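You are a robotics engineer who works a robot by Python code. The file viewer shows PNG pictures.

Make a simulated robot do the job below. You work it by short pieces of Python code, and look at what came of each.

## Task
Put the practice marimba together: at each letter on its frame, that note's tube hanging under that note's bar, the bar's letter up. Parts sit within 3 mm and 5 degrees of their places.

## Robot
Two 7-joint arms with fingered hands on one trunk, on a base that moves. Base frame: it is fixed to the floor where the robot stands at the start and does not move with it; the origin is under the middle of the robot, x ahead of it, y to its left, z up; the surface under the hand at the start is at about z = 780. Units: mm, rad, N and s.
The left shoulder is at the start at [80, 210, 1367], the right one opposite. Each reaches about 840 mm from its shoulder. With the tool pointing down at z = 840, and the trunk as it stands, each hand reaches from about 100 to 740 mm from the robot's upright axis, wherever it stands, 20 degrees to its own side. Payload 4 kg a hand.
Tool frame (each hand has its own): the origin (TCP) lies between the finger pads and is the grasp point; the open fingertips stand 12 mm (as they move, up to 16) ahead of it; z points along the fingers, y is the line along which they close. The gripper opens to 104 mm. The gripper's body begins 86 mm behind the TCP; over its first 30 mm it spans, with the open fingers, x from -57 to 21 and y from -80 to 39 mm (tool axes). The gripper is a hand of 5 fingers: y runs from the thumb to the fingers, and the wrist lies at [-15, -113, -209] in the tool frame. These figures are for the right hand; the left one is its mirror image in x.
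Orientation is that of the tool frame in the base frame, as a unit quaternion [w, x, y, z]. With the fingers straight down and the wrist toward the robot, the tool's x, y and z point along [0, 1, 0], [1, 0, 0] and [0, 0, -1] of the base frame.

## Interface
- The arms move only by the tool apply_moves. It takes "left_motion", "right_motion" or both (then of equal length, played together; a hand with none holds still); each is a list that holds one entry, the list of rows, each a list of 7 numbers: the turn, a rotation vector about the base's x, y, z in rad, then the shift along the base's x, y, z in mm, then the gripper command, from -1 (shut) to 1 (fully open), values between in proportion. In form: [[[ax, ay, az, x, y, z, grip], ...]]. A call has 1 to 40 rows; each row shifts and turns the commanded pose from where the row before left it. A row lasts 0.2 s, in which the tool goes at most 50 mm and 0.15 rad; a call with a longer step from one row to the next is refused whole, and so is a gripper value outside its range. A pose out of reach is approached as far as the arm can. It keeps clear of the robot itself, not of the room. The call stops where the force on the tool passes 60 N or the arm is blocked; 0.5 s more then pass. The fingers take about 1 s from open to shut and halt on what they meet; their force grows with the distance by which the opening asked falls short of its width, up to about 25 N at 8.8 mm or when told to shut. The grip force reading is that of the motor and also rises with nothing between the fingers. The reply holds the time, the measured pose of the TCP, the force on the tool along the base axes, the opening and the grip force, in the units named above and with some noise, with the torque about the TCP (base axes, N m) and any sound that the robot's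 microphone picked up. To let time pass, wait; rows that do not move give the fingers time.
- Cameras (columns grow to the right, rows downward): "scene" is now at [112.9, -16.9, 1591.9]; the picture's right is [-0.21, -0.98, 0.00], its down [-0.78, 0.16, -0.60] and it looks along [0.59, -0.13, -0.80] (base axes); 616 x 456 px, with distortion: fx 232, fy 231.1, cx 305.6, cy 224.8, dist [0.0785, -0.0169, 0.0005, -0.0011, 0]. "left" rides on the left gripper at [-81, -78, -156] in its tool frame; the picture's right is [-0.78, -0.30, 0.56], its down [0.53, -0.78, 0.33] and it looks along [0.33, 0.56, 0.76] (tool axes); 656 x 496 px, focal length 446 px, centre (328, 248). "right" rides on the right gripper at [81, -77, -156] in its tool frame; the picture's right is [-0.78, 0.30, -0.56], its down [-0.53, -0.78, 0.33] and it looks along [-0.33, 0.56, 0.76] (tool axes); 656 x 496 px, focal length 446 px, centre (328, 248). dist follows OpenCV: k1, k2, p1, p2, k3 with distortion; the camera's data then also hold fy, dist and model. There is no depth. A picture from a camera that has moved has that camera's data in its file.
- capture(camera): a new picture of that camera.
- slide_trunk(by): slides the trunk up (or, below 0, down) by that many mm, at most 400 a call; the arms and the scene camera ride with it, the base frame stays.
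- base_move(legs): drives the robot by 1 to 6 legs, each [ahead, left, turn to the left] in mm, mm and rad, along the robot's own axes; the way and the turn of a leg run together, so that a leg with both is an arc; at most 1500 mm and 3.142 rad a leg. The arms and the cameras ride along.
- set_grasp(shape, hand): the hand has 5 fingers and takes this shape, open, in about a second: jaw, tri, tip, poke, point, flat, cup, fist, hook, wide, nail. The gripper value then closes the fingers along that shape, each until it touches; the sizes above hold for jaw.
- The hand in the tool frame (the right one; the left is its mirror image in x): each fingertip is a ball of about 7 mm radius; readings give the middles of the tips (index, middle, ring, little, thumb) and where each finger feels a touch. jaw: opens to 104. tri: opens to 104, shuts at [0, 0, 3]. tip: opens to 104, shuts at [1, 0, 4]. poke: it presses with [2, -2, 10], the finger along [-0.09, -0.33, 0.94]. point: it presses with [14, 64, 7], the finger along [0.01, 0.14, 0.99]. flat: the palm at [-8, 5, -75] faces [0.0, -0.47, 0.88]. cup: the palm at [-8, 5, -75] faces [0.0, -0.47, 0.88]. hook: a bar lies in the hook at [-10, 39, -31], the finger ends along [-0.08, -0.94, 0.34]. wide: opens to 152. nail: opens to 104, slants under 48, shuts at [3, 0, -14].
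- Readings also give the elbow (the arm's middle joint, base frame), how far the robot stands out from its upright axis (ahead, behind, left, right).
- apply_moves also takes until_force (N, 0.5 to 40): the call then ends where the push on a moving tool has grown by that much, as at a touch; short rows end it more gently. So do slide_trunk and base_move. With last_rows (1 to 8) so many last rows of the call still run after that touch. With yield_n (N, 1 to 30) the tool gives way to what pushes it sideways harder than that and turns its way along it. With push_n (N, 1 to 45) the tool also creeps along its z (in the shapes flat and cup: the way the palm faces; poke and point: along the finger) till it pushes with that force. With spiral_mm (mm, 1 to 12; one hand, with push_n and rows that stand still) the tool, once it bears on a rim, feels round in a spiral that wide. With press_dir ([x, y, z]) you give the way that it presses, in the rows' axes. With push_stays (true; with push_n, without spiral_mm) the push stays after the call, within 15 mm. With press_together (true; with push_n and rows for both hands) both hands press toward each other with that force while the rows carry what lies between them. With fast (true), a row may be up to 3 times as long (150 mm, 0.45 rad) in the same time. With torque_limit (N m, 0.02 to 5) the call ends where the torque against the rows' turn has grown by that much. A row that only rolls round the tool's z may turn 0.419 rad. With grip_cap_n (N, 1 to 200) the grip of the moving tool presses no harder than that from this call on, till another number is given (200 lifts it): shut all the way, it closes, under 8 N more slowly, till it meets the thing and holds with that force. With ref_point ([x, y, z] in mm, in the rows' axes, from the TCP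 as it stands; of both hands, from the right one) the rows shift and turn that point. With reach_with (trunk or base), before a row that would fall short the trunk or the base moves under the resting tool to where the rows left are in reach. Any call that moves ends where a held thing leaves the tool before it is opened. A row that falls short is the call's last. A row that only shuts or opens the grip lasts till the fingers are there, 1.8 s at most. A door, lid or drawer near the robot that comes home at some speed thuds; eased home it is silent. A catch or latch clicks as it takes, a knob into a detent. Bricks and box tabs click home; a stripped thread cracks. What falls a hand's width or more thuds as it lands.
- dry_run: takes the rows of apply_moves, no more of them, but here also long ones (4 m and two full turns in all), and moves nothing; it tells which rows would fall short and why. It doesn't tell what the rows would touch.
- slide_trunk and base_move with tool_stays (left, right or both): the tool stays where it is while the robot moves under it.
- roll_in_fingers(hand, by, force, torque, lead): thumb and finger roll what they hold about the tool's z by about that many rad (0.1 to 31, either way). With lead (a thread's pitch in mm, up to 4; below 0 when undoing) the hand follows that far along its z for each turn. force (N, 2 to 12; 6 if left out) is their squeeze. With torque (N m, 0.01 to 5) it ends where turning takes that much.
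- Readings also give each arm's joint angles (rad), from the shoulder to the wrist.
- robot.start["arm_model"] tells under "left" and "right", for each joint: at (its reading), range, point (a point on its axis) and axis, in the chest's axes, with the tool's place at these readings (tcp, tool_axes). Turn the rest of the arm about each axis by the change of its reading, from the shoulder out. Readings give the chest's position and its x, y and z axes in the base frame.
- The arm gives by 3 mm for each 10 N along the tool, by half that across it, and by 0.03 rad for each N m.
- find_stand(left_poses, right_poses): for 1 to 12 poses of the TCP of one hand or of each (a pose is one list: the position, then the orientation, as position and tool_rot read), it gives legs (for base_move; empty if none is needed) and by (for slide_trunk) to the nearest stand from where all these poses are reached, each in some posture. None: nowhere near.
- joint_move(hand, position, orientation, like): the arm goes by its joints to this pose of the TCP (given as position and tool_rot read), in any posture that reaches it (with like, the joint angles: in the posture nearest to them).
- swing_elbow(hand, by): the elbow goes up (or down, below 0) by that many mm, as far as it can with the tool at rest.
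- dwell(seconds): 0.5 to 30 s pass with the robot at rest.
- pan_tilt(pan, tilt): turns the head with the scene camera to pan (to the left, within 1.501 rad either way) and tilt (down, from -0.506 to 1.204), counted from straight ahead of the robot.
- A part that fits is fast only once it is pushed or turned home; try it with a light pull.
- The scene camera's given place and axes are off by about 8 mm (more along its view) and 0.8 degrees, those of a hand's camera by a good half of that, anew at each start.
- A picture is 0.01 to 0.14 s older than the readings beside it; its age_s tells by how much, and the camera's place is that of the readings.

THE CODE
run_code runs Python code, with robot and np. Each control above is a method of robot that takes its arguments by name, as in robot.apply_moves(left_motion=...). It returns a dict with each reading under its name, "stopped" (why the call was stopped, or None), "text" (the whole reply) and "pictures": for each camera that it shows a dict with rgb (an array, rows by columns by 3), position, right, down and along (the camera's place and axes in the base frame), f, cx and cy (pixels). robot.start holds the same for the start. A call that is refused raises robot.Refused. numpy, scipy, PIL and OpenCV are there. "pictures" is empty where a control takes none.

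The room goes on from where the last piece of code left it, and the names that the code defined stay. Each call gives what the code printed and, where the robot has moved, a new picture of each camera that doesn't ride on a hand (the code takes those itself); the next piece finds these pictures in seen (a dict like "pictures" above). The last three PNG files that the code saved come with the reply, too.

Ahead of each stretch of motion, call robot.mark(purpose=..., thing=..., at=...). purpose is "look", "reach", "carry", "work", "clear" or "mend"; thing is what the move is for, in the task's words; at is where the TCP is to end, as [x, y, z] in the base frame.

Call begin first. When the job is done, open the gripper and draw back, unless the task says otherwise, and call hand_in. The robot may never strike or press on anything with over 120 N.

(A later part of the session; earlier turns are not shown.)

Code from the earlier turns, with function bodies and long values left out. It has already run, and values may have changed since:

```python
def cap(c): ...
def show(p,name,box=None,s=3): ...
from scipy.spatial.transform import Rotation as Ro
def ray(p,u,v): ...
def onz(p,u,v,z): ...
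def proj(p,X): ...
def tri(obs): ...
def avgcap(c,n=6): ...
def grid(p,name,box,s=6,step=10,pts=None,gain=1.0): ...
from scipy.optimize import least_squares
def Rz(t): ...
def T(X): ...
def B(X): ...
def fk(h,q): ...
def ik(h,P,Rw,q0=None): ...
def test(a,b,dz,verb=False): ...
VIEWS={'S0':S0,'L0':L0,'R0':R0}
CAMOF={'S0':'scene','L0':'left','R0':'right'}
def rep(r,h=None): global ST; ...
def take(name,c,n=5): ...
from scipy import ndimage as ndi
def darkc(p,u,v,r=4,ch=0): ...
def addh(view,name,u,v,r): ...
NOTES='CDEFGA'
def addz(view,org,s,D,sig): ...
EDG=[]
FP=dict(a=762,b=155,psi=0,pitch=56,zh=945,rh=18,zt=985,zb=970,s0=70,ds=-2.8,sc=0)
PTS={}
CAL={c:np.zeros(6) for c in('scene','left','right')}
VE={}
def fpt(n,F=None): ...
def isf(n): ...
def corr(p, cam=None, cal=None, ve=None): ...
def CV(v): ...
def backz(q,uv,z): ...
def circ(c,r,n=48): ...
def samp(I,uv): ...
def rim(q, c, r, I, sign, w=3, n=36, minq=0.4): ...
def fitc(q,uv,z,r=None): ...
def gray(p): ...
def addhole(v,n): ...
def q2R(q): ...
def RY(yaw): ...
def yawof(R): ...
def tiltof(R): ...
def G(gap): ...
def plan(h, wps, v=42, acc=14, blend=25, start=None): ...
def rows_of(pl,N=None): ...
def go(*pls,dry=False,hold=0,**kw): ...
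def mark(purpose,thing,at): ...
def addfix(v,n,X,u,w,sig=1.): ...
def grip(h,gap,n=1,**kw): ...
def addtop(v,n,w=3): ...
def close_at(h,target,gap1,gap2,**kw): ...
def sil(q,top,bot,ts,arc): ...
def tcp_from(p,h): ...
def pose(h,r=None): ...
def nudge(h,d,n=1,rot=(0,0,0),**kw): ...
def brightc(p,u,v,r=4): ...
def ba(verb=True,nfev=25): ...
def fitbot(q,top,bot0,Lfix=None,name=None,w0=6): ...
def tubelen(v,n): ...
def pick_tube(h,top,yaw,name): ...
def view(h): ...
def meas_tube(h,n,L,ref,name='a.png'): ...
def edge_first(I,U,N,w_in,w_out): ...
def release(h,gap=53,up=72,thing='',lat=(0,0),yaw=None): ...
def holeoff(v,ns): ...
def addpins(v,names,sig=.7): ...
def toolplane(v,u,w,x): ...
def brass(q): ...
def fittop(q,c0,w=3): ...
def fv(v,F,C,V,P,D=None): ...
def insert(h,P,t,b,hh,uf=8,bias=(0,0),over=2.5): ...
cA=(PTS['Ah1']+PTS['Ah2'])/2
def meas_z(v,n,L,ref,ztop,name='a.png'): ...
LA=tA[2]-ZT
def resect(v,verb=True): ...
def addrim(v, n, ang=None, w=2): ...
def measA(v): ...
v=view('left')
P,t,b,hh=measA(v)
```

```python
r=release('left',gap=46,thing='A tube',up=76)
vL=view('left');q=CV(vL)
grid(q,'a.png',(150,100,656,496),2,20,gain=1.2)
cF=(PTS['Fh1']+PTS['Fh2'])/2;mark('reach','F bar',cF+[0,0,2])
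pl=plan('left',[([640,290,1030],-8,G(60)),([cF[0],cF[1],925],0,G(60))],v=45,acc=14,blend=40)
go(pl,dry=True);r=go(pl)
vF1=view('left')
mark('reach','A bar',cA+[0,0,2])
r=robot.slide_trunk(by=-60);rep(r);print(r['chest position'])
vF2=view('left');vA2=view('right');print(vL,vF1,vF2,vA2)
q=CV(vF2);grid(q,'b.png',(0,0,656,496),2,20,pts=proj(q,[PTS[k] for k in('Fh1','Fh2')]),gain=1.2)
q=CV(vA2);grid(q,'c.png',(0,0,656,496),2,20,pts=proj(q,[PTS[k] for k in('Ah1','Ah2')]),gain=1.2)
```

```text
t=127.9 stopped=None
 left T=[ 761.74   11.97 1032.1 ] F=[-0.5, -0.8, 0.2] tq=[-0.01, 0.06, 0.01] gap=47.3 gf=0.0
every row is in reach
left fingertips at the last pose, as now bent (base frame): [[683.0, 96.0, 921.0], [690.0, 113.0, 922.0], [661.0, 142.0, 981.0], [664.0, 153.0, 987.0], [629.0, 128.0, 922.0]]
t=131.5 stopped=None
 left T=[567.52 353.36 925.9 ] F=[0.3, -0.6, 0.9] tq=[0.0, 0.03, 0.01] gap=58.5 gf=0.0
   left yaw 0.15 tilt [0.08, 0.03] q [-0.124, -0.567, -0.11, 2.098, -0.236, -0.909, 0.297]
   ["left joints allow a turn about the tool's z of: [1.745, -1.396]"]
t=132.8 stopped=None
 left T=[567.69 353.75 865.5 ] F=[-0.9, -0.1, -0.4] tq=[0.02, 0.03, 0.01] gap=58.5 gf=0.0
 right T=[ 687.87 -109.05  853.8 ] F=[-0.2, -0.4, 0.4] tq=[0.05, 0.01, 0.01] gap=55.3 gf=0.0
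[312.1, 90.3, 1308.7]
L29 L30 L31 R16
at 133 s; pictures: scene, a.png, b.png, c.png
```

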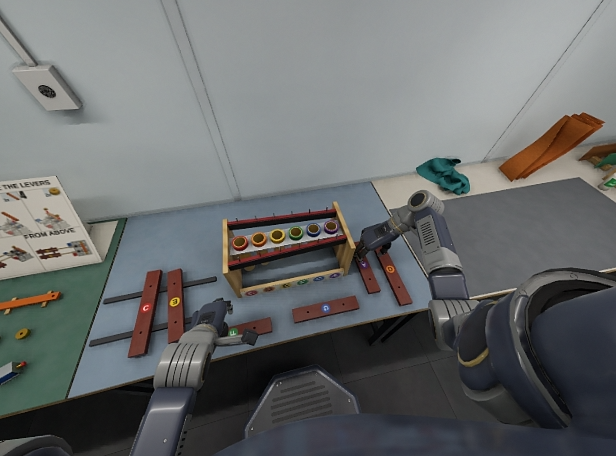

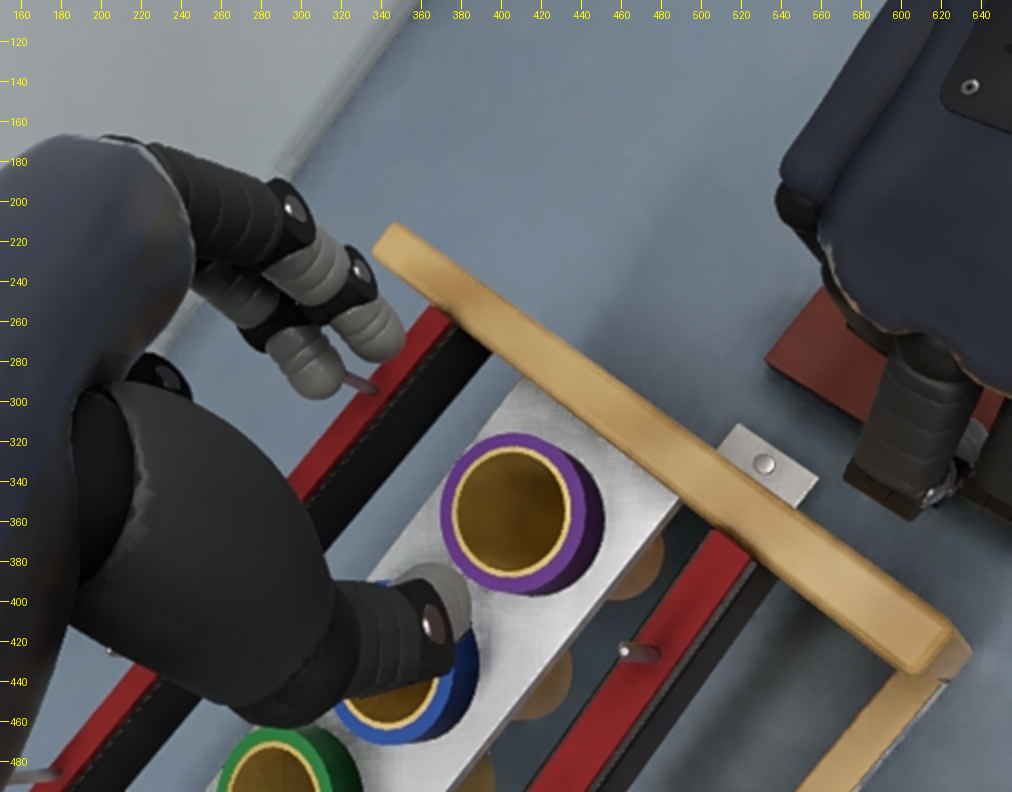

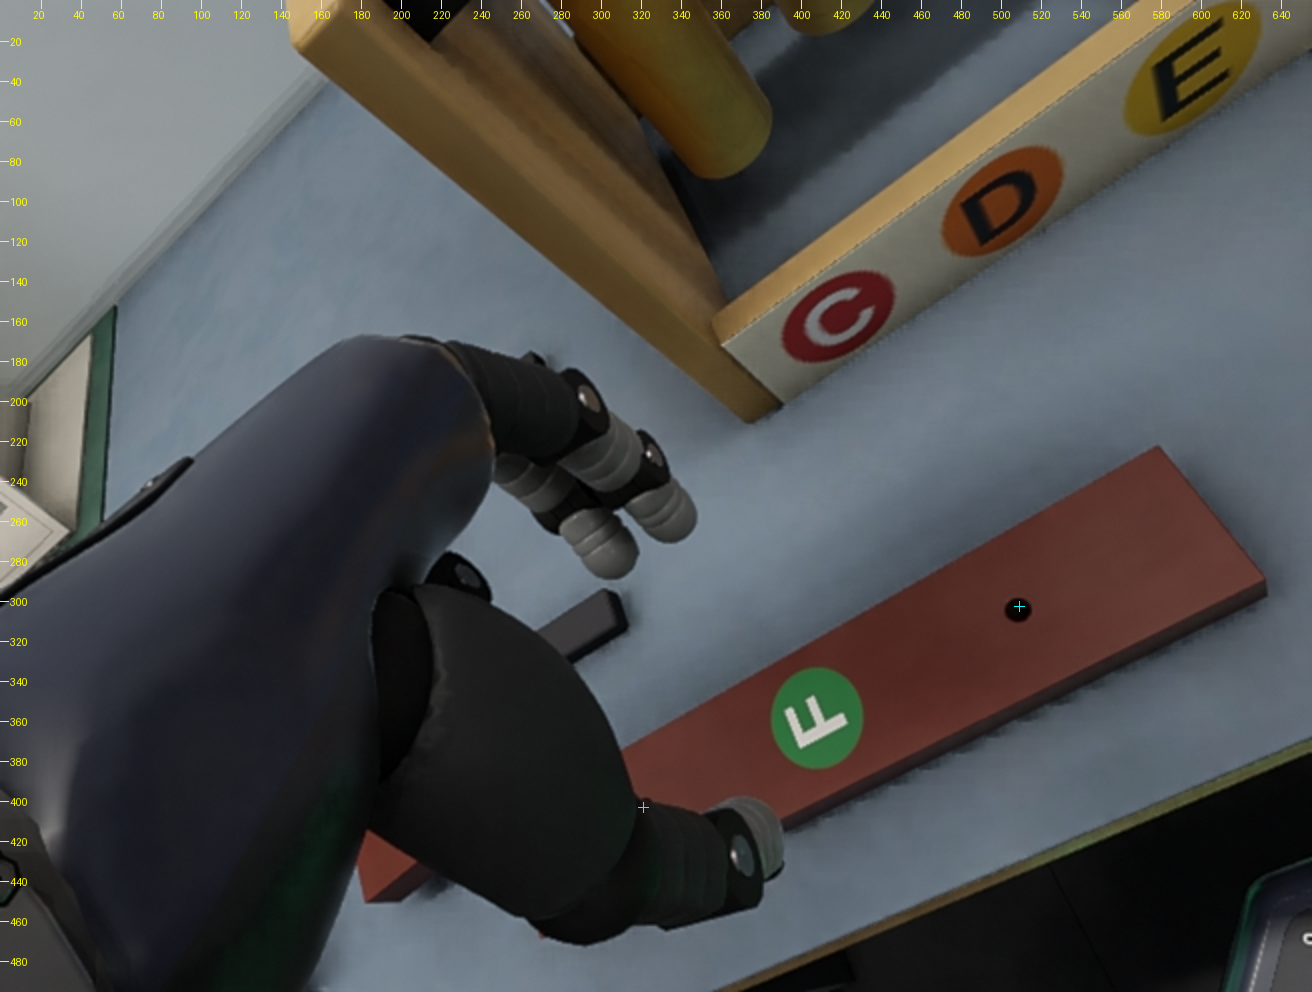

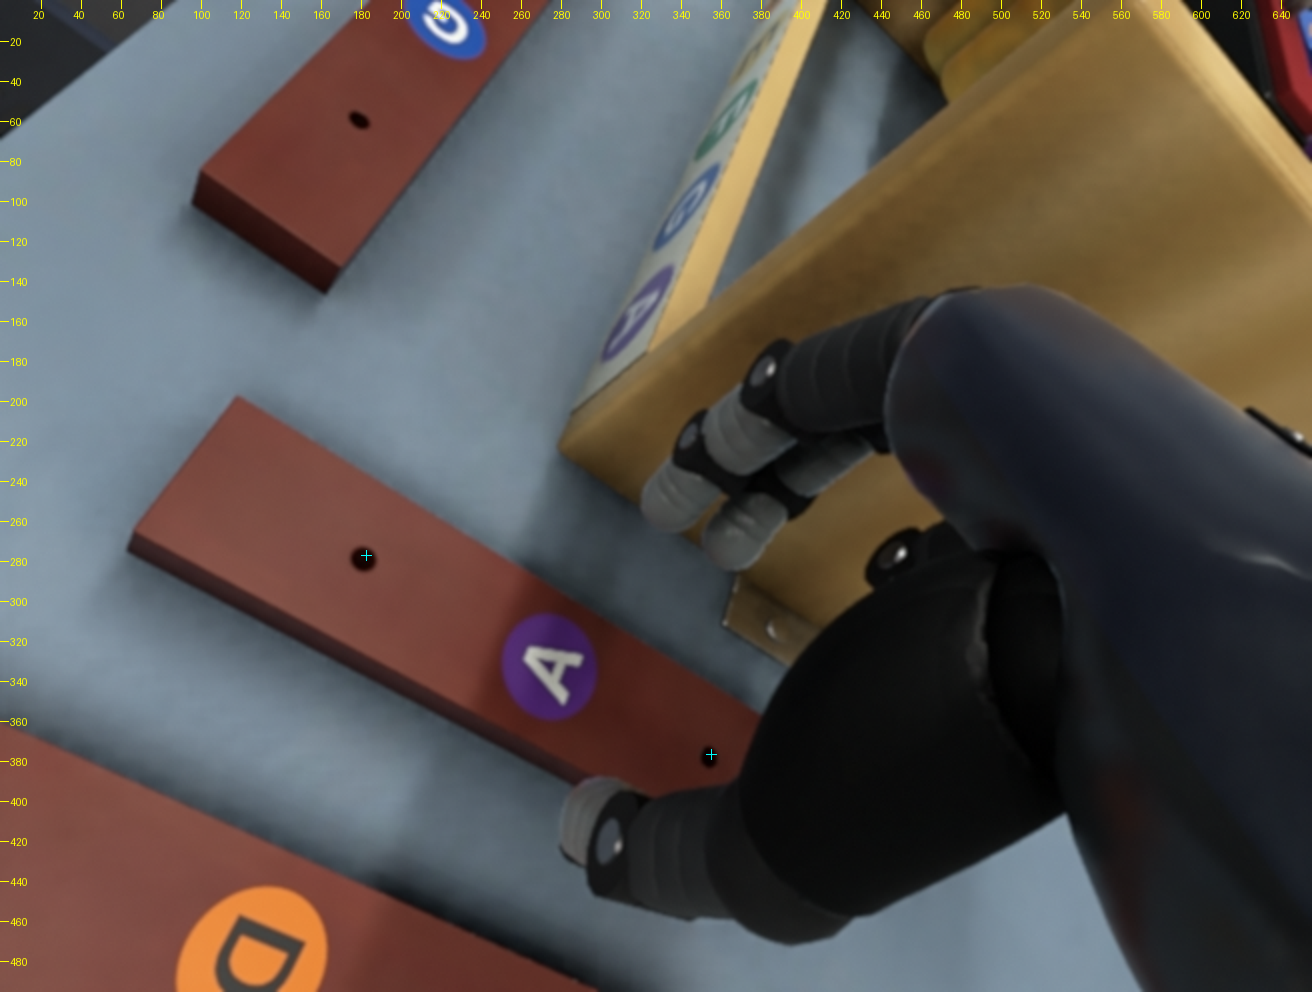

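```python
addh('R16','Ah2',181.5,278.5,11);addh('R16','Ah1',354,377.5,8);addh('R16','Gh2',179,59.5,8);addh('L31','Fh2',508.5,304,11)
u=proj(CV('L30'),PTS['Fh2'])[0];print(u,addh('L30','Fh2',*u,9))
PTS['tA2']=fpt('hA')+[0,0,16];addtop('L29','tA2');addrim('L29','tG2');addrim('L29','tF2');addpins('L29',['ptA'])
ba()
for n in('Ah1','Ah2','Gh1','Gh2','Fh1','Fh2','Dh1','Dh2','Eh1','Eh2','Ch1','Ch2'): print(n,PTS[n])
HS={n:FP['s0']+FP['ds']*i for i,n in enumerate(NOTES)}
BD=dict(w=19.7,rh=3.4,rd=14.,th=10.)
HL={n:HS[n]/0.552 for n in NOTES}
def barpts(n,D=None,hl=None):
    # top-face features in the bar frame: x toward the camera's end, y across
    D=D or BD;hl=hl or HL[n];s=HS[n];X=[];N=[];K=[]
    for sy,k in((1,'e+'),(-1,'e-')):
        for x in np.arange(-hl+6,hl-3,5.): X.append([x,sy*D['w'],0]);N.append([0,sy,0]);K.append(k)
    for y in np.arange(-16,16.1,3.2): X.append([hl,y,0]);N.append([1,0,0]);K.append('end')
    for cx,r,k,m in((s,D['rh'],'h1',16),(-s,D['rh'],'h2',12),(0,D['rd'],'d',32)):
        for a in np.linspace(0,2*np.pi,m,endpoint=False): X.append([cx+r*np.cos(a),r*np.sin(a),0]);N.append([np.cos(a),np.sin(a),0]);K.append(k)
    return np.array(X),np.array(N),np.array(K)
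def bR(x): return Ro.from_euler('ZYX',x[3:6],degrees=True).as_matrix()
def imgnorm(q,X,N,R):
    tg=np.cross([0,0,1.],N)@R.T;U=proj(q,X);t=proj(q,X+.3*tg)-U;m=np.c_[t[:,1],-t[:,0]];m/=np.linalg.norm(m,axis=1)[:,None]
    return U,m*np.sign((m*(proj(q,X+.3*N@R.T)-U)).sum(1))[:,None]
def find_edges(I,U,M,K,w):
    s=np.arange(-w-3,w+3.01,.2);Pp=U[None]+s[:,None,None]*M[None];V=np.stack([samp(I[:,:,c],Pp) for c in range(3)],-1)
    Vs=ndi.gaussian_filter1d(V,2,axis=0);Gr=np.gradient(Vs,axis=0)*5;E=np.zeros_like(U);ok=np.zeros(len(U),bool);inw=np.abs(s)<=w
    for j in range(len(U)):
        if not(5<U[j,0]<650 and 5<U[j,1]<490): continue
        g=np.linalg.norm(Gr[:,j],axis=1)*inw
        if K[j][0]=='h': g=Gr[:,j,0]*inw
        pk=[i for i in range(13,len(s)-13) if g[i]>3.5 and g[i]>=g[i-1] and g[i]>g[i+1] and inw[i-1] and inw[i+1]]
        def wood(c): return c[0]>1.35*c[1] and c[0]>1.35*c[2] and c[0]<3.3*c[1] and c[0]>35
        pk=[i for i in pk if wood(Vs[i-12,j] if K[j][0]=='e' else Vs[i+12,j])]
        if not pk: continue
        if K[j][0]=='e':
            mx=max(g[i] for i in pk);i=[i for i in pk if g[i]>.12*mx][0]
        else: i=max(pk,key=lambda i:g[i])
        d=(g[i-1]-g[i+1])/(2*(g[i-1]-2*g[i]+g[i+1]));E[j]=U[j]+(s[i]+.2*d)*M[j];ok[j]=True
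    return E,ok
def fitbar(q,n,x0,sig=(50,50,3,20,1.5,3),ws=(5,2.5,1.5),dims=False,name=None,xmin=-200,prior=None):
    I=np.asarray(q['rgb'],float);x=np.array(x0,float);xp=x.copy() if prior is None else np.array(prior,float);D=dict(BD);hl=HL[n];sig=np.array(sig,float)
    for w in ws:
        X,N,K=barpts(n,D,hl);R=bR(x);U,M=imgnorm(q,X@R.T+x[:3],N,R);E,ok=find_edges(I,U,M,K,w);ok&=X[:,0]>xmin
        def f(d):
            y=x+d[:6];Xm=X.copy()
            if dims:
                for kk,dv in zip((('e+','e-'),('h1','h2'),('d',),('end',)),d[6:]): Xm+=N*dv*np.isin(K,kk)[:,None]
            e=((proj(q,Xm@bR(y).T+y[:3])-E)*M).sum(1)[ok]
            return np.r_[e/.4,(y-xp)/sig,d[6:]/10]
        s=least_squares(f,np.zeros(10 if dims else 6),loss='cauchy',f_scale=1.5 if w<3 else 5);x=x+s.x[:6]
        if dims: D['w']+=s.x[6];D['rh']+=s.x[7];D['rd']+=s.x[8];hl+=s.x[9]
    e=s.fun[:ok.sum()]*.4;Ko=K[ok]
    print('  bar',n,x,{k:(int((np.abs(e[Ko==k])<.8).sum()),round(float(np.median(e[Ko==k])),2)) for k in sorted(set(Ko))},(D,hl) if dims else '')
    if name:
        Eo=E[ok][np.abs(e)<.8];lo=np.maximum(Eo.min(0)-40,0).astype(int);hi=np.minimum(Eo.max(0)+40,[656,496]).astype(int)
        grid(q,name,(int(lo[0]),int(lo[1]),int(hi[0]),int(hi[1])),3,20,pts=Eo,gain=1.3)
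    return x
def barinit(n,near):
    a,b=PTS[n+'h1'],PTS[n+'h2']
    if near==1: a,b=b,a
    d=b-a;return np.r_[(a+b)/2,np.degrees(np.arctan2(d[1],d[0])),0,0]
xA=fitbar(CV('R16'),'A',barinit('A',2),sig=(50,50,.05,20,.01,.01),dims=True,name='a.png')
xF=fitbar(CV('L31'),'F',barinit('F',2),sig=(50,50,.05,20,.01,.01),dims=True,name='b.png')
fitbar(CV('L11'),'C',barinit('C',2),sig=(50,50,.05,20,.01,.01),dims=True)
grid(CV('R16'),'c.png',(50,40,190,160),8,10,gain=1.5)
```

```text
[531.41 325.49] (np.float64(532.6749851817879), np.float64(326.8848731698492))
L29 tA2 [761.72  13.03  16.29] 0.05 20
  rim tG2 [-0.92 -0.52] 16;  rim tF2 [-1.01 -0.59] 18;L29 ptA [1.8 1.4] 190; cost 160.6 2578
{'a': (764.32, 0.44), 'b': (152.96, 0.27), 'psi': (-0.0037, 0.0007), 'pitch': (55.95, 0.05), 'zh': (944.95, 0.75), 'rh': (18.79, 0.03), 'zt': (990.17, 0.74), 'zb': (970.72, 0.77), 's0': (69.76, 0.11), 'ds': (-3.07, 0.03), 'sc': (-0.0, 1.0), 'rt': (16.3, 0.03), 'drt': (-0.4, 0.06), 'drh': (-0.34, 0.07)}
scene [-1.36  7.89 -9.14  5.87  3.77 -1.65] [1.56 2.09 1.16 2.51 1.81 1.24]
left [-4.47  0.17 -4.17  0.38  4.48 -2.74] [0.44 0.42 0.74 1.05 1.03 0.81]
right [-2.65  3.47  7.21 -4.25 -0.31  1.91] [0.49 0.42 0.7  1.04 1.24 0.85]
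[('L2', 'qtD', [-0.1, 1.8]), ('R0', 'ptE', [1.0, -1.2])]
Ah1 [ 743.12 -100.57  795.32]
Ah2 [ 634.73 -100.16  795.3 ]
Gh1 [573.44 129.17 795.3 ]
Gh2 [572.71  14.32 795.22]
Fh1 [565.23 414.14 795.29]
Fh2 [564.97 292.86 795.3 ]
Dh1 [ 721.5  -184.26  795.3 ]
Dh2 [ 588.46 -182.55  795.3 ]
Eh1 [757.75 530.42 805.72]
Eh2 [631.88 511.95 805.72]
Ch1 [765.4  600.37 805.75]
Ch2 [625.92 600.92 805.67]
  bar A [ 689.11 -100.23  795.29  179.82   -0.      0.  ] {np.str_('d'): (32, -0.03), np.str_('e+'): (23, -0.07), np.str_('e-'): (33, 0.09), np.str_('end'): (11, -0.0), np.str_('h1'): (16, -0.02), np.str_('h2'): (12, 0.18)} ({'w': np.float64(19.81548655760254), 'rh': np.float64(2.840479927294887), 'rd': np.float64(13.741435023038608), 'th': 10.0}, np.float64(98.16334892747518))
  bar F [565.08 353.38 795.28 -90.03  -0.    -0.  ] {np.str_('d'): (32, 0.03), np.str_('e+'): (34, 0.08), np.str_('e-'): (25, -0.08), np.str_('end'): (11, -0.03), np.str_('h1'): (16, 0.03), np.str_('h2'): (3, -0.28)} ({'w': np.float64(19.712926519638494), 'rh': np.float64(3.098474813377723), 'rd': np.float64(13.584972743493802), 'th': 10.0}, np.float64(108.73028654272137))
  bar C [695.86 600.67 805.72 179.76   0.    -0.  ] {np.str_('d'): (32, 0.04), np.str_('e+'): (49, 0.01), np.str_('e-'): (49, -0.01), np.str_('end'): (11, 0.01), np.str_('h1'): (16, -0.1), np.str_('h2'): (12, 0.23)} ({'w': np.float64(19.91790984484163), 'rh': np.float64(2.8907093894101408), 'rd': np.float64(13.65254359357215), 'th': 10.0}, np.float64(126.22705663016373))
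at 133 s; pictures: a.png, b.png, c.png
```

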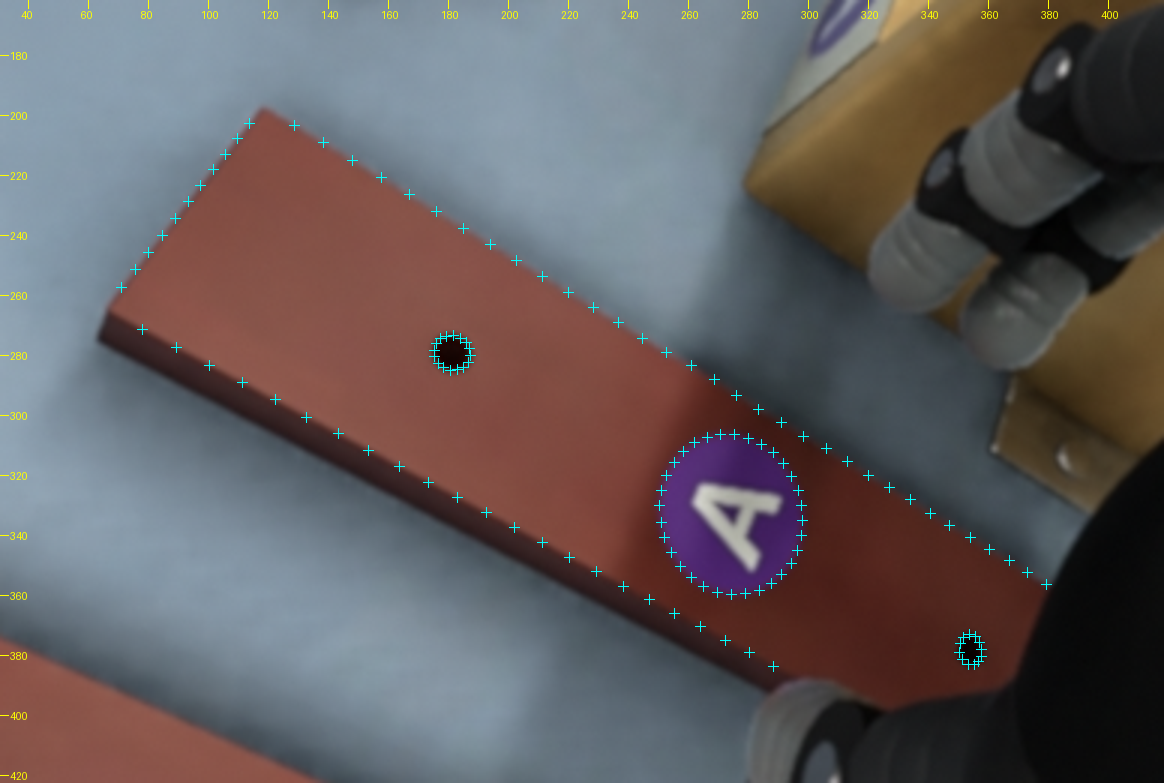

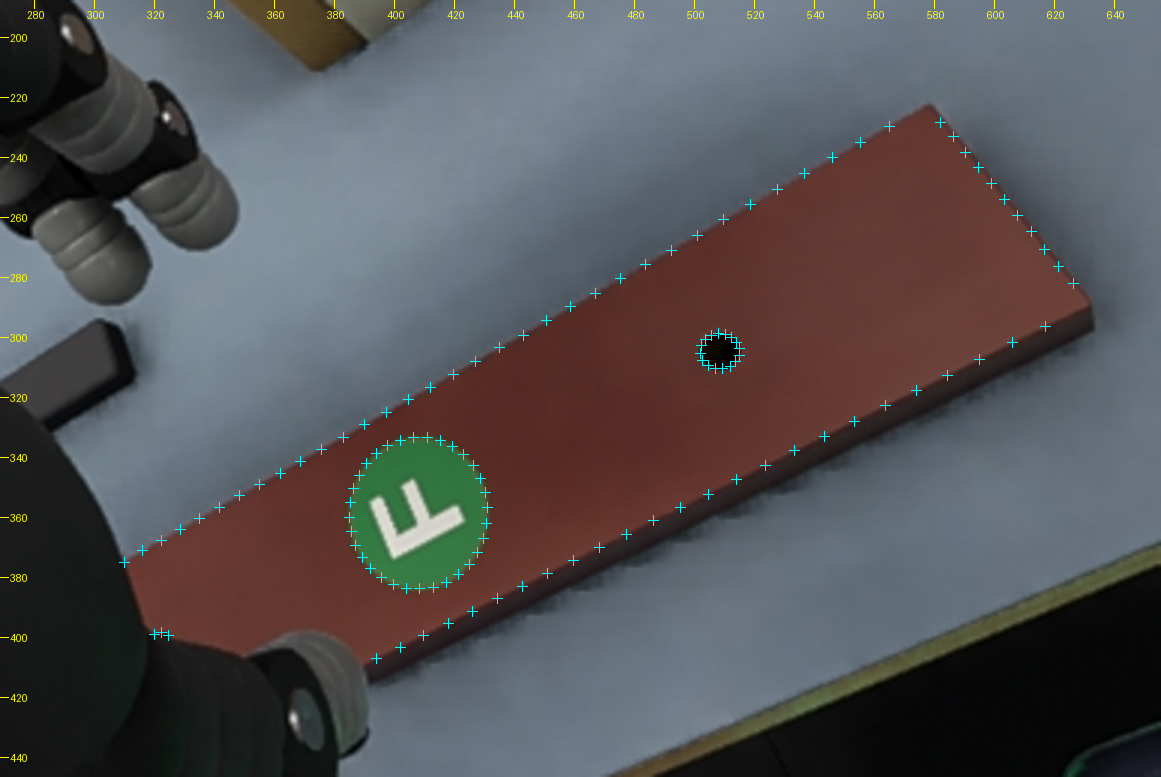

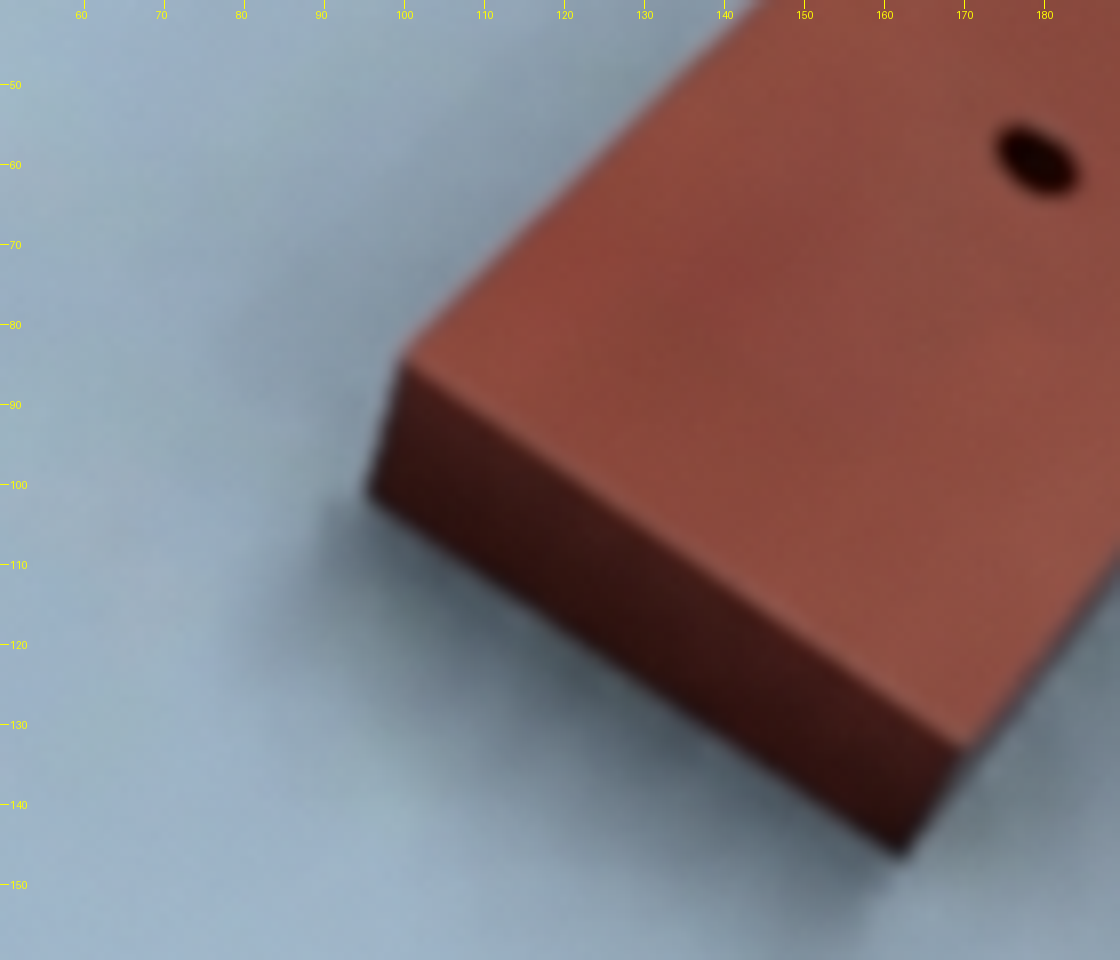

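```python
q=CV('R16')
for top,bot in(((403,355),(367,493)),((962,745),(903,860))):
    X=onz(q,49.5+top[0]/8,39.5+top[1]/8,795.3);u=np.array([49.5+bot[0]/8,39.5+bot[1]/8])
    print(least_squares(lambda t:proj(q,X-[0,0,t[0]])[0]-u,[10]).x)
BD.update(w=19.8,rh=3.0,rd=13.66)
HL.update(A=98.3,F=108.9,C=126.3)
q=CV('L23');pts=[]
for n in('ptF','ptG','qtG'):
    c=fpt(n);print(n,np.linalg.norm(c-q['position']))
grid(q,'a.png',(385,405,445,455),16,10,gain=1.8,pts=np.r_[proj(q,circ(fpt('pbF'),2.25,16)),proj(q,circ(fpt('ptF')-[0,0,3],2.25,16)),proj(q,fpt('ptF'))])
q=CV('R15');grid(q,'b.png',(600,0,656,180),6,10,gain=1.5,pts=proj(q,[fpt(k+n) for k in('qt','qb') for n in NOTES]))
```

```text
[14.65]
[14.77]
ptF 142.5050674220759
ptG 138.67157703881063
qtG 209.27094517528772
at 133 s; pictures: a.png, b.png
```

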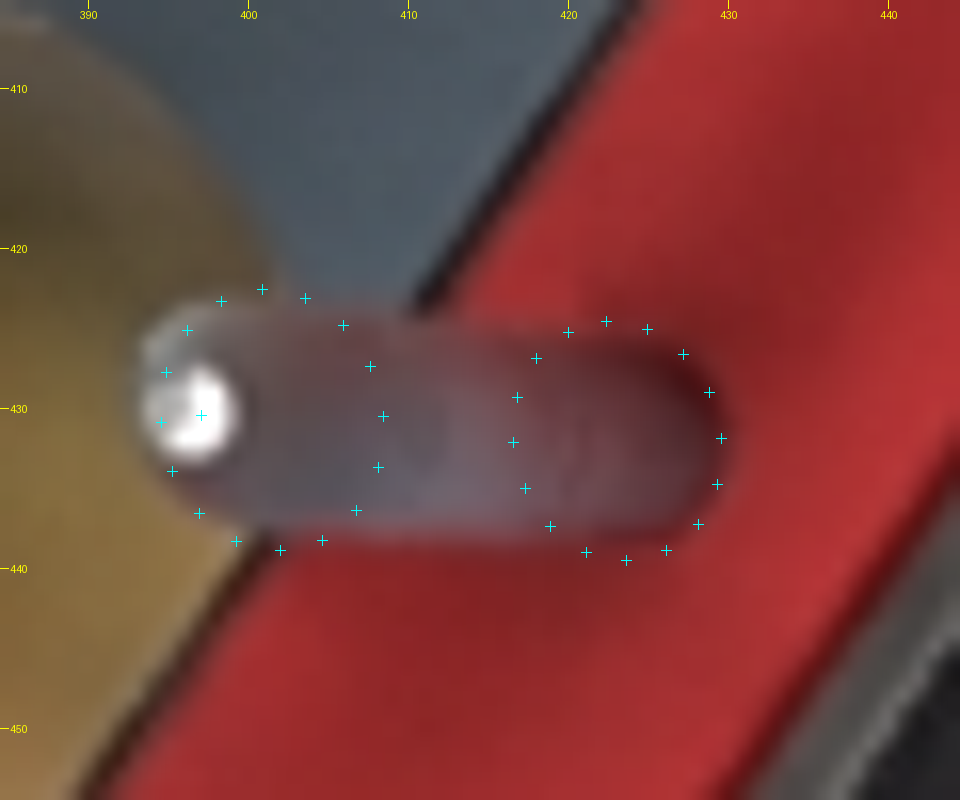

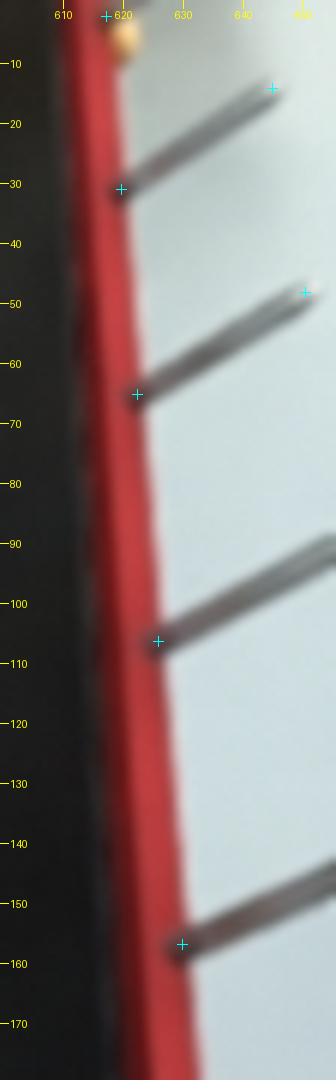

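```python
BD['th']=15.
def cmat(q): return np.array([q['right'],q['down'],q['along']]).T
def tpose(v):
    h=CAMOF[v];P,R=tcp_from(VIEWS[v],h);q0=corr(VIEWS[v]);q1=CV(v);dR=cmat(q1)@cmat(q0).T
    return q1['position']+dR@(P-q0['position']),dR@R
def hand_yaw(h,x):  # bar's x axis points to the camera side of the hand
    return (x[3]+(-90 if h=='right' else 90)+180)%360-180
print(tpose('R16')[0],hand_yaw('right',xA),hand_yaw('left',xF))
at=xA[:3]+[0,.3,-2.0];mark('reach','A bar',at)
pl=plan('right',[(at+[0,0,25],hand_yaw('right',xA),G(54)),(at,None,G(52))],v=20,acc=8,blend=10,start=tpose('R16'))
r=go(pl);print(r['right_fingertips'])
def barview(h,n,x0):
    v=view(h);q=CV(v);x=fitbar(q,n,x0,sig=(50,50,3,20,.3,.3),ws=(7,2.5,1.5),name='a.png',xmin=-25);P,R=tpose(v)
    print(v,'bar in tool',R.T@(x[:3]-P),'yaw diff',round(hand_yaw(h,x)-yawof(R),2),'TCP',P);return v,x,P,R
v,x,P,R=barview('right','A',xA)
```

```text
[ 688.62 -108.91  852.73] 89.82271666480824 -0.034832990417982046
t=134.2 stopped=None
 right T=[ 688.41 -102.14  793.5 ] F=[0.4, 0.4, -0.8] tq=[0.0, 0.0, -0.02] gap=51.9 gf=0.0
   right yaw 89.73 tilt [-0.33, 0.2] q [0.826, 0.553, -0.651, 0.906, 0.932, -1.604, -1.948]
   ["right joints allow a turn about the tool's z of: [4.712, -1.396]"]
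[[8.2, 33.0, 4.5], [-8.7, 33.2, 4.0], [-25.0, -7.8, -54.9], [-35.8, -8.6, -62.1], [0.3, -33.9, 3.3]]
  bar A [ 689.21 -100.96  795.73  179.73    0.16    0.05] {np.str_('d'): (20, 0.08), np.str_('e+'): (22, -0.09), np.str_('e-'): (16, 0.05), np.str_('end'): (11, 0.01), np.str_('h1'): (16, 0.11)} 
R17 bar in tool [-0.38  1.43 -3.27] yaw diff 0.01 TCP [ 688.81 -102.41  792.47]
at 134 s; pictures: scene, a.png
```

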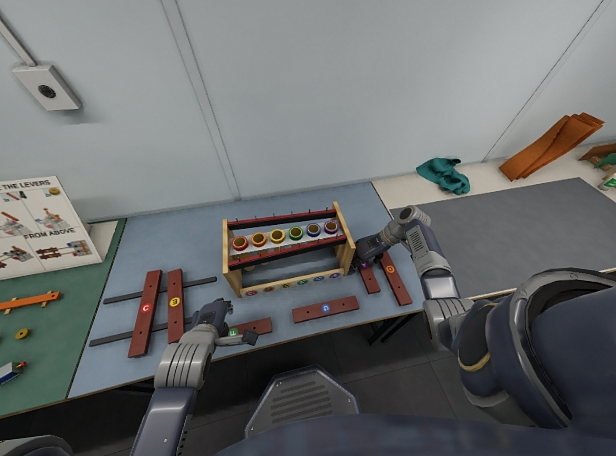

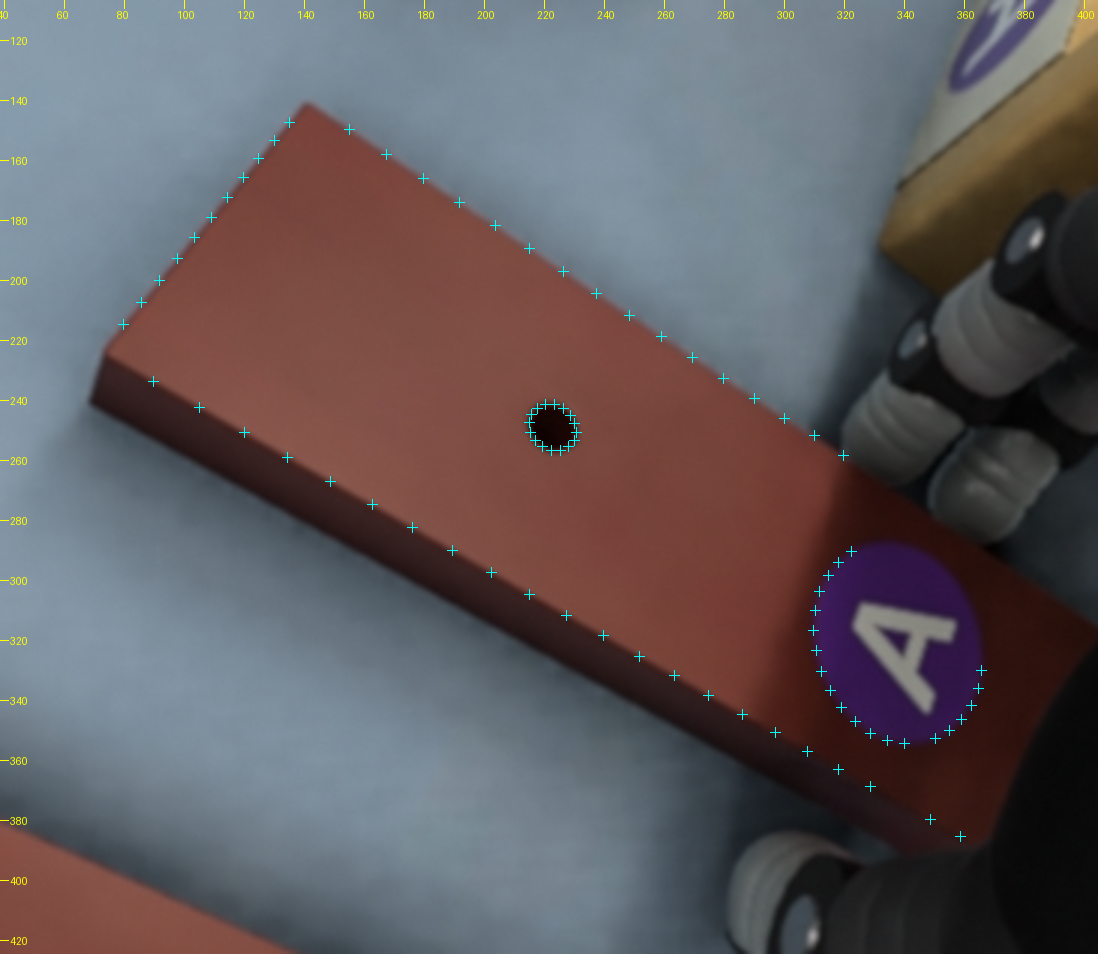

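```python
def find_edges(I,U,M,K,w):
    s=np.arange(-w-3,w+3.01,.2);Pp=U[None]+s[:,None,None]*M[None];V=np.stack([samp(I[:,:,c],Pp) for c in range(3)],-1)
    Vs=ndi.gaussian_filter1d(V,2,axis=0);Gr=np.gradient(Vs,axis=0)*5;E=np.zeros_like(U);ok=np.zeros(len(U),bool);inw=np.abs(s)<=w
    for j in range(len(U)):
        if not(5<U[j,0]<650 and 5<U[j,1]<490): continue
        g=np.linalg.norm(Gr[:,j],axis=1)*inw
        if K[j][0]=='h': g=Gr[:,j,0]*inw
        pk=[i for i in range(13,len(s)-13) if g[i]>3.5 and g[i]>=g[i-1] and g[i]>g[i+1] and inw[i-1] and inw[i+1]]
        def wood(c): return c[0]>1.25*c[1] and c[0]>1.25*c[2] and c[0]<5*c[1] and c[0]>25
        pk=[i for i in pk if wood(Vs[i-12,j] if K[j][0]=='e' else Vs[i+12,j])]
        if not pk: continue
        if K[j][0]=='e':
            mx=max(g[i] for i in pk);i=[i for i in pk if g[i]>.12*mx][0]
        else: i=max(pk,key=lambda i:g[i])
        d=(g[i-1]-g[i+1])/(2*(g[i-1]-2*g[i]+g[i+1]));E[j]=U[j]+(s[i]+.2*d)*M[j];ok[j]=True
    return E,ok
def rel_of(x,P,R): return R.T@(x[:3]-P),R.T@bR(x)
def x_of(rel,P,R):
    e=Ro.from_matrix(R@rel[1]).as_euler('ZYX',degrees=True);e[0]%=360;return np.r_[P+R@rel[0],e]
def heldbar(h,n,rel,v=None,name='a.png',sig=(5,5,1.5,6,2,2.5),ws=(10,5,2.5,1.5)):
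    v=v or view(h);P,R=tpose(v);x=fitbar(CV(v),n,x_of(rel,P,R),sig=sig,ws=ws,name=name,xmin=-25);rel=rel_of(x,P,R)
    print(v,'bar in tool',rel[0],'TCP',P,'hand yaw',round(yawof(R),2));return v,x,rel
rel=rel_of(x,P,R)
r=close_at('right',pose('right')[0]+[0,.8,0],46,27)
v,x,rel=heldbar('right','A',rel)
```

```text
t=135.9 stopped=None
 right T=[ 689.05 -101.88  793.4 ] F=[-0.7, 0.1, 0.7] tq=[-0.02, -0.02, 0.01] gap=34.1 gf=24.2
   [[9.0, 23.9, 4.1], [-8.6, 25.6, 3.2], [-24.8, -7.1, -59.7], [-35.8, -7.0, -66.2], [-0.4, -24.2, 3.1]] ['right_touch: [[7.7, 20.3, 4.2], [-9.5, 19.8, 3.5], -, -, [-0.2, -19.7, 2.8]]']
  bar A [ 689.68 -101.11  794.78  181.14    0.17   -0.19] {np.str_('d'): (32, 0.02), np.str_('e+'): (18, -0.11), np.str_('e-'): (24, 0.06), np.str_('end'): (11, 0.05), np.str_('h1'): (16, 0.07)} 
R18 bar in tool [-0.52  0.28 -2.67] TCP [ 689.15 -101.39  792.11] hand yaw 89.84
at 136 s; pictures: scene, a.png
```

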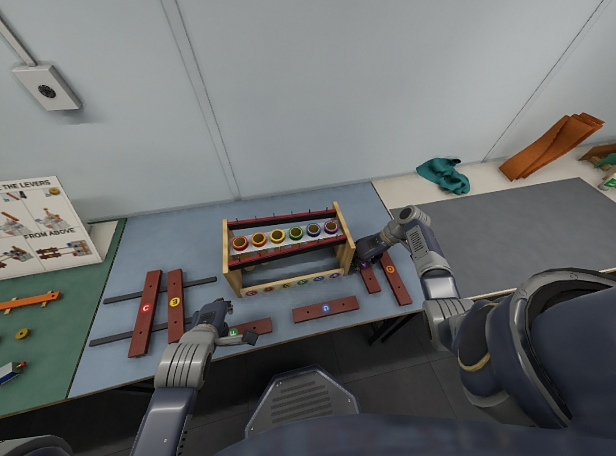

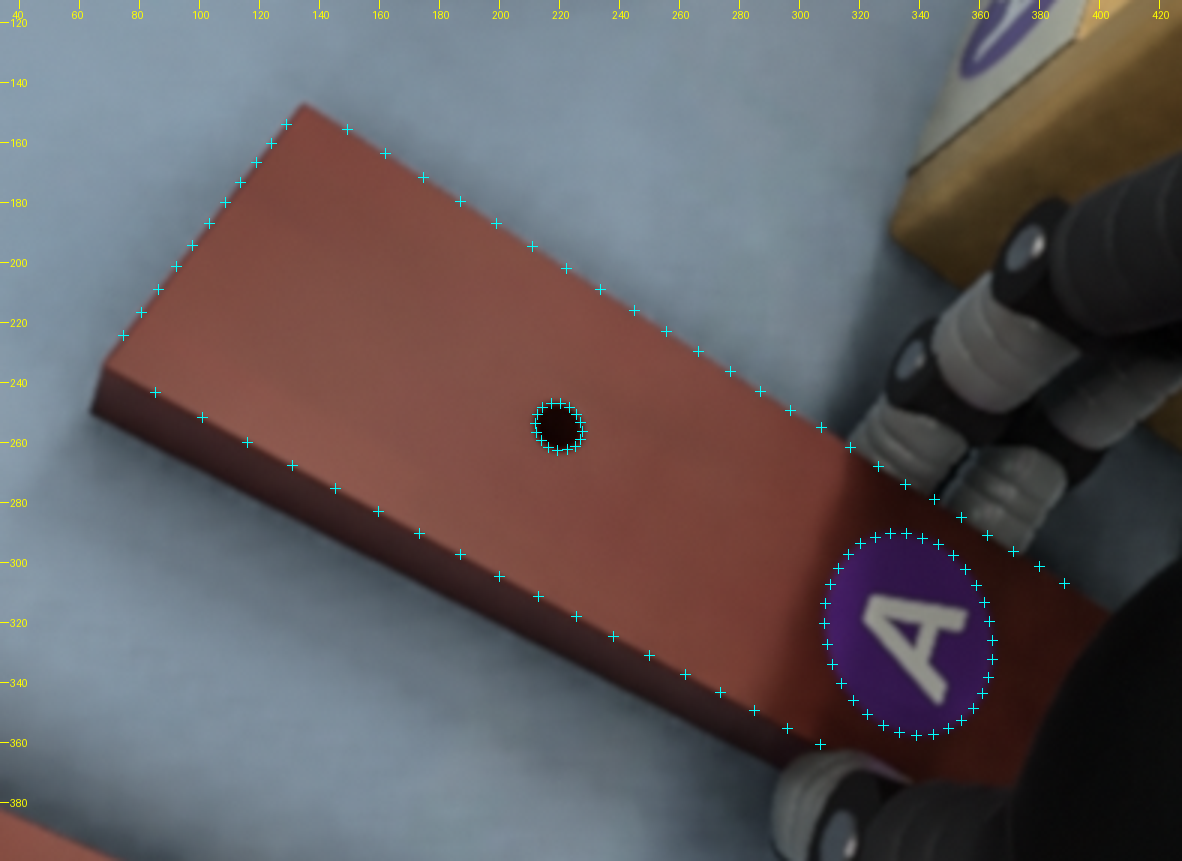

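```python
def bar_target(n,rel,clear):
    xt=np.r_[fpt('h'+n)[:2],FP['zt']+15+clear,180+np.degrees(FP['psi']),0,0];R=bR(xt)@rel[1].T
    return xt[:3]-R@rel[0],R
at,Rt=bar_target('A',rel,9);P,R=pose('right');print(at,yawof(Rt),tiltof(Rt))
mark('carry','A bar',at-[0,0,28])
pl=plan('right',[([P[0],P[1]-4,1028],R),([at[0],at[1],1032],Rt),(at,Rt)],v=38,acc=11,blend=22)
go(pl,dry=True);r=go(pl,hold=1);print(r['right_fingertips'])
v,x,rel=heldbar('right','A',rel)
q=CV(v);grid(q,'b.png',(0,0,656,496),2,20,gain=1.2,pts=np.r_[proj(q,[fpt(k+n) for k in('pt','qt') for n in NOTES])])
```

```text
[ 763.26   12.8  1011.5 ] 88.49071082842583 [-0.42  0.31 -0.  ]
every row is in reach
right fingertips at the last pose, as now bent (base frame): [[714.0, -248.0, 1009.0], [731.0, -254.0, 1010.0], [733.0, -289.0, 1073.0], [743.0, -294.0, 1079.0], [703.0, -296.0, 1010.0]]
t=139.0 stopped=None
 right T=[ 763.55   16.8  1013.1 ] F=[0.6, -0.5, -0.8] tq=[0.0, -0.03, -0.01] gap=33.5 gf=18.6
   right yaw 88.61 tilt [-0.54, 0.22] q [0.714, 0.981, -0.998, 1.272, 1.419, -1.627, -1.18]
   ["right joints allow a turn about the tool's z of: [2.443, -1.92]"]
[[7.5, 23.6, 4.2], [-8.6, 25.6, 3.2], [-25.3, -5.0, -64.8], [-36.6, -4.9, -71.8], [-0.4, -24.2, 3.1]]
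  bar A [ 764.1    16.13 1013.35  178.92    0.47   -0.46] {np.str_('d'): (32, 0.08), np.str_('e+'): (19, -0.13), np.str_('e-'): (21, 0.06), np.str_('end'): (10, 0.15), np.str_('h1'): (16, 0.21)} 
R19 bar in tool [-1.02  0.56 -1.57] TCP [ 763.06   15.58 1011.79] hand yaw 88.61
at 139 s; pictures: scene, a.png, b.png
```

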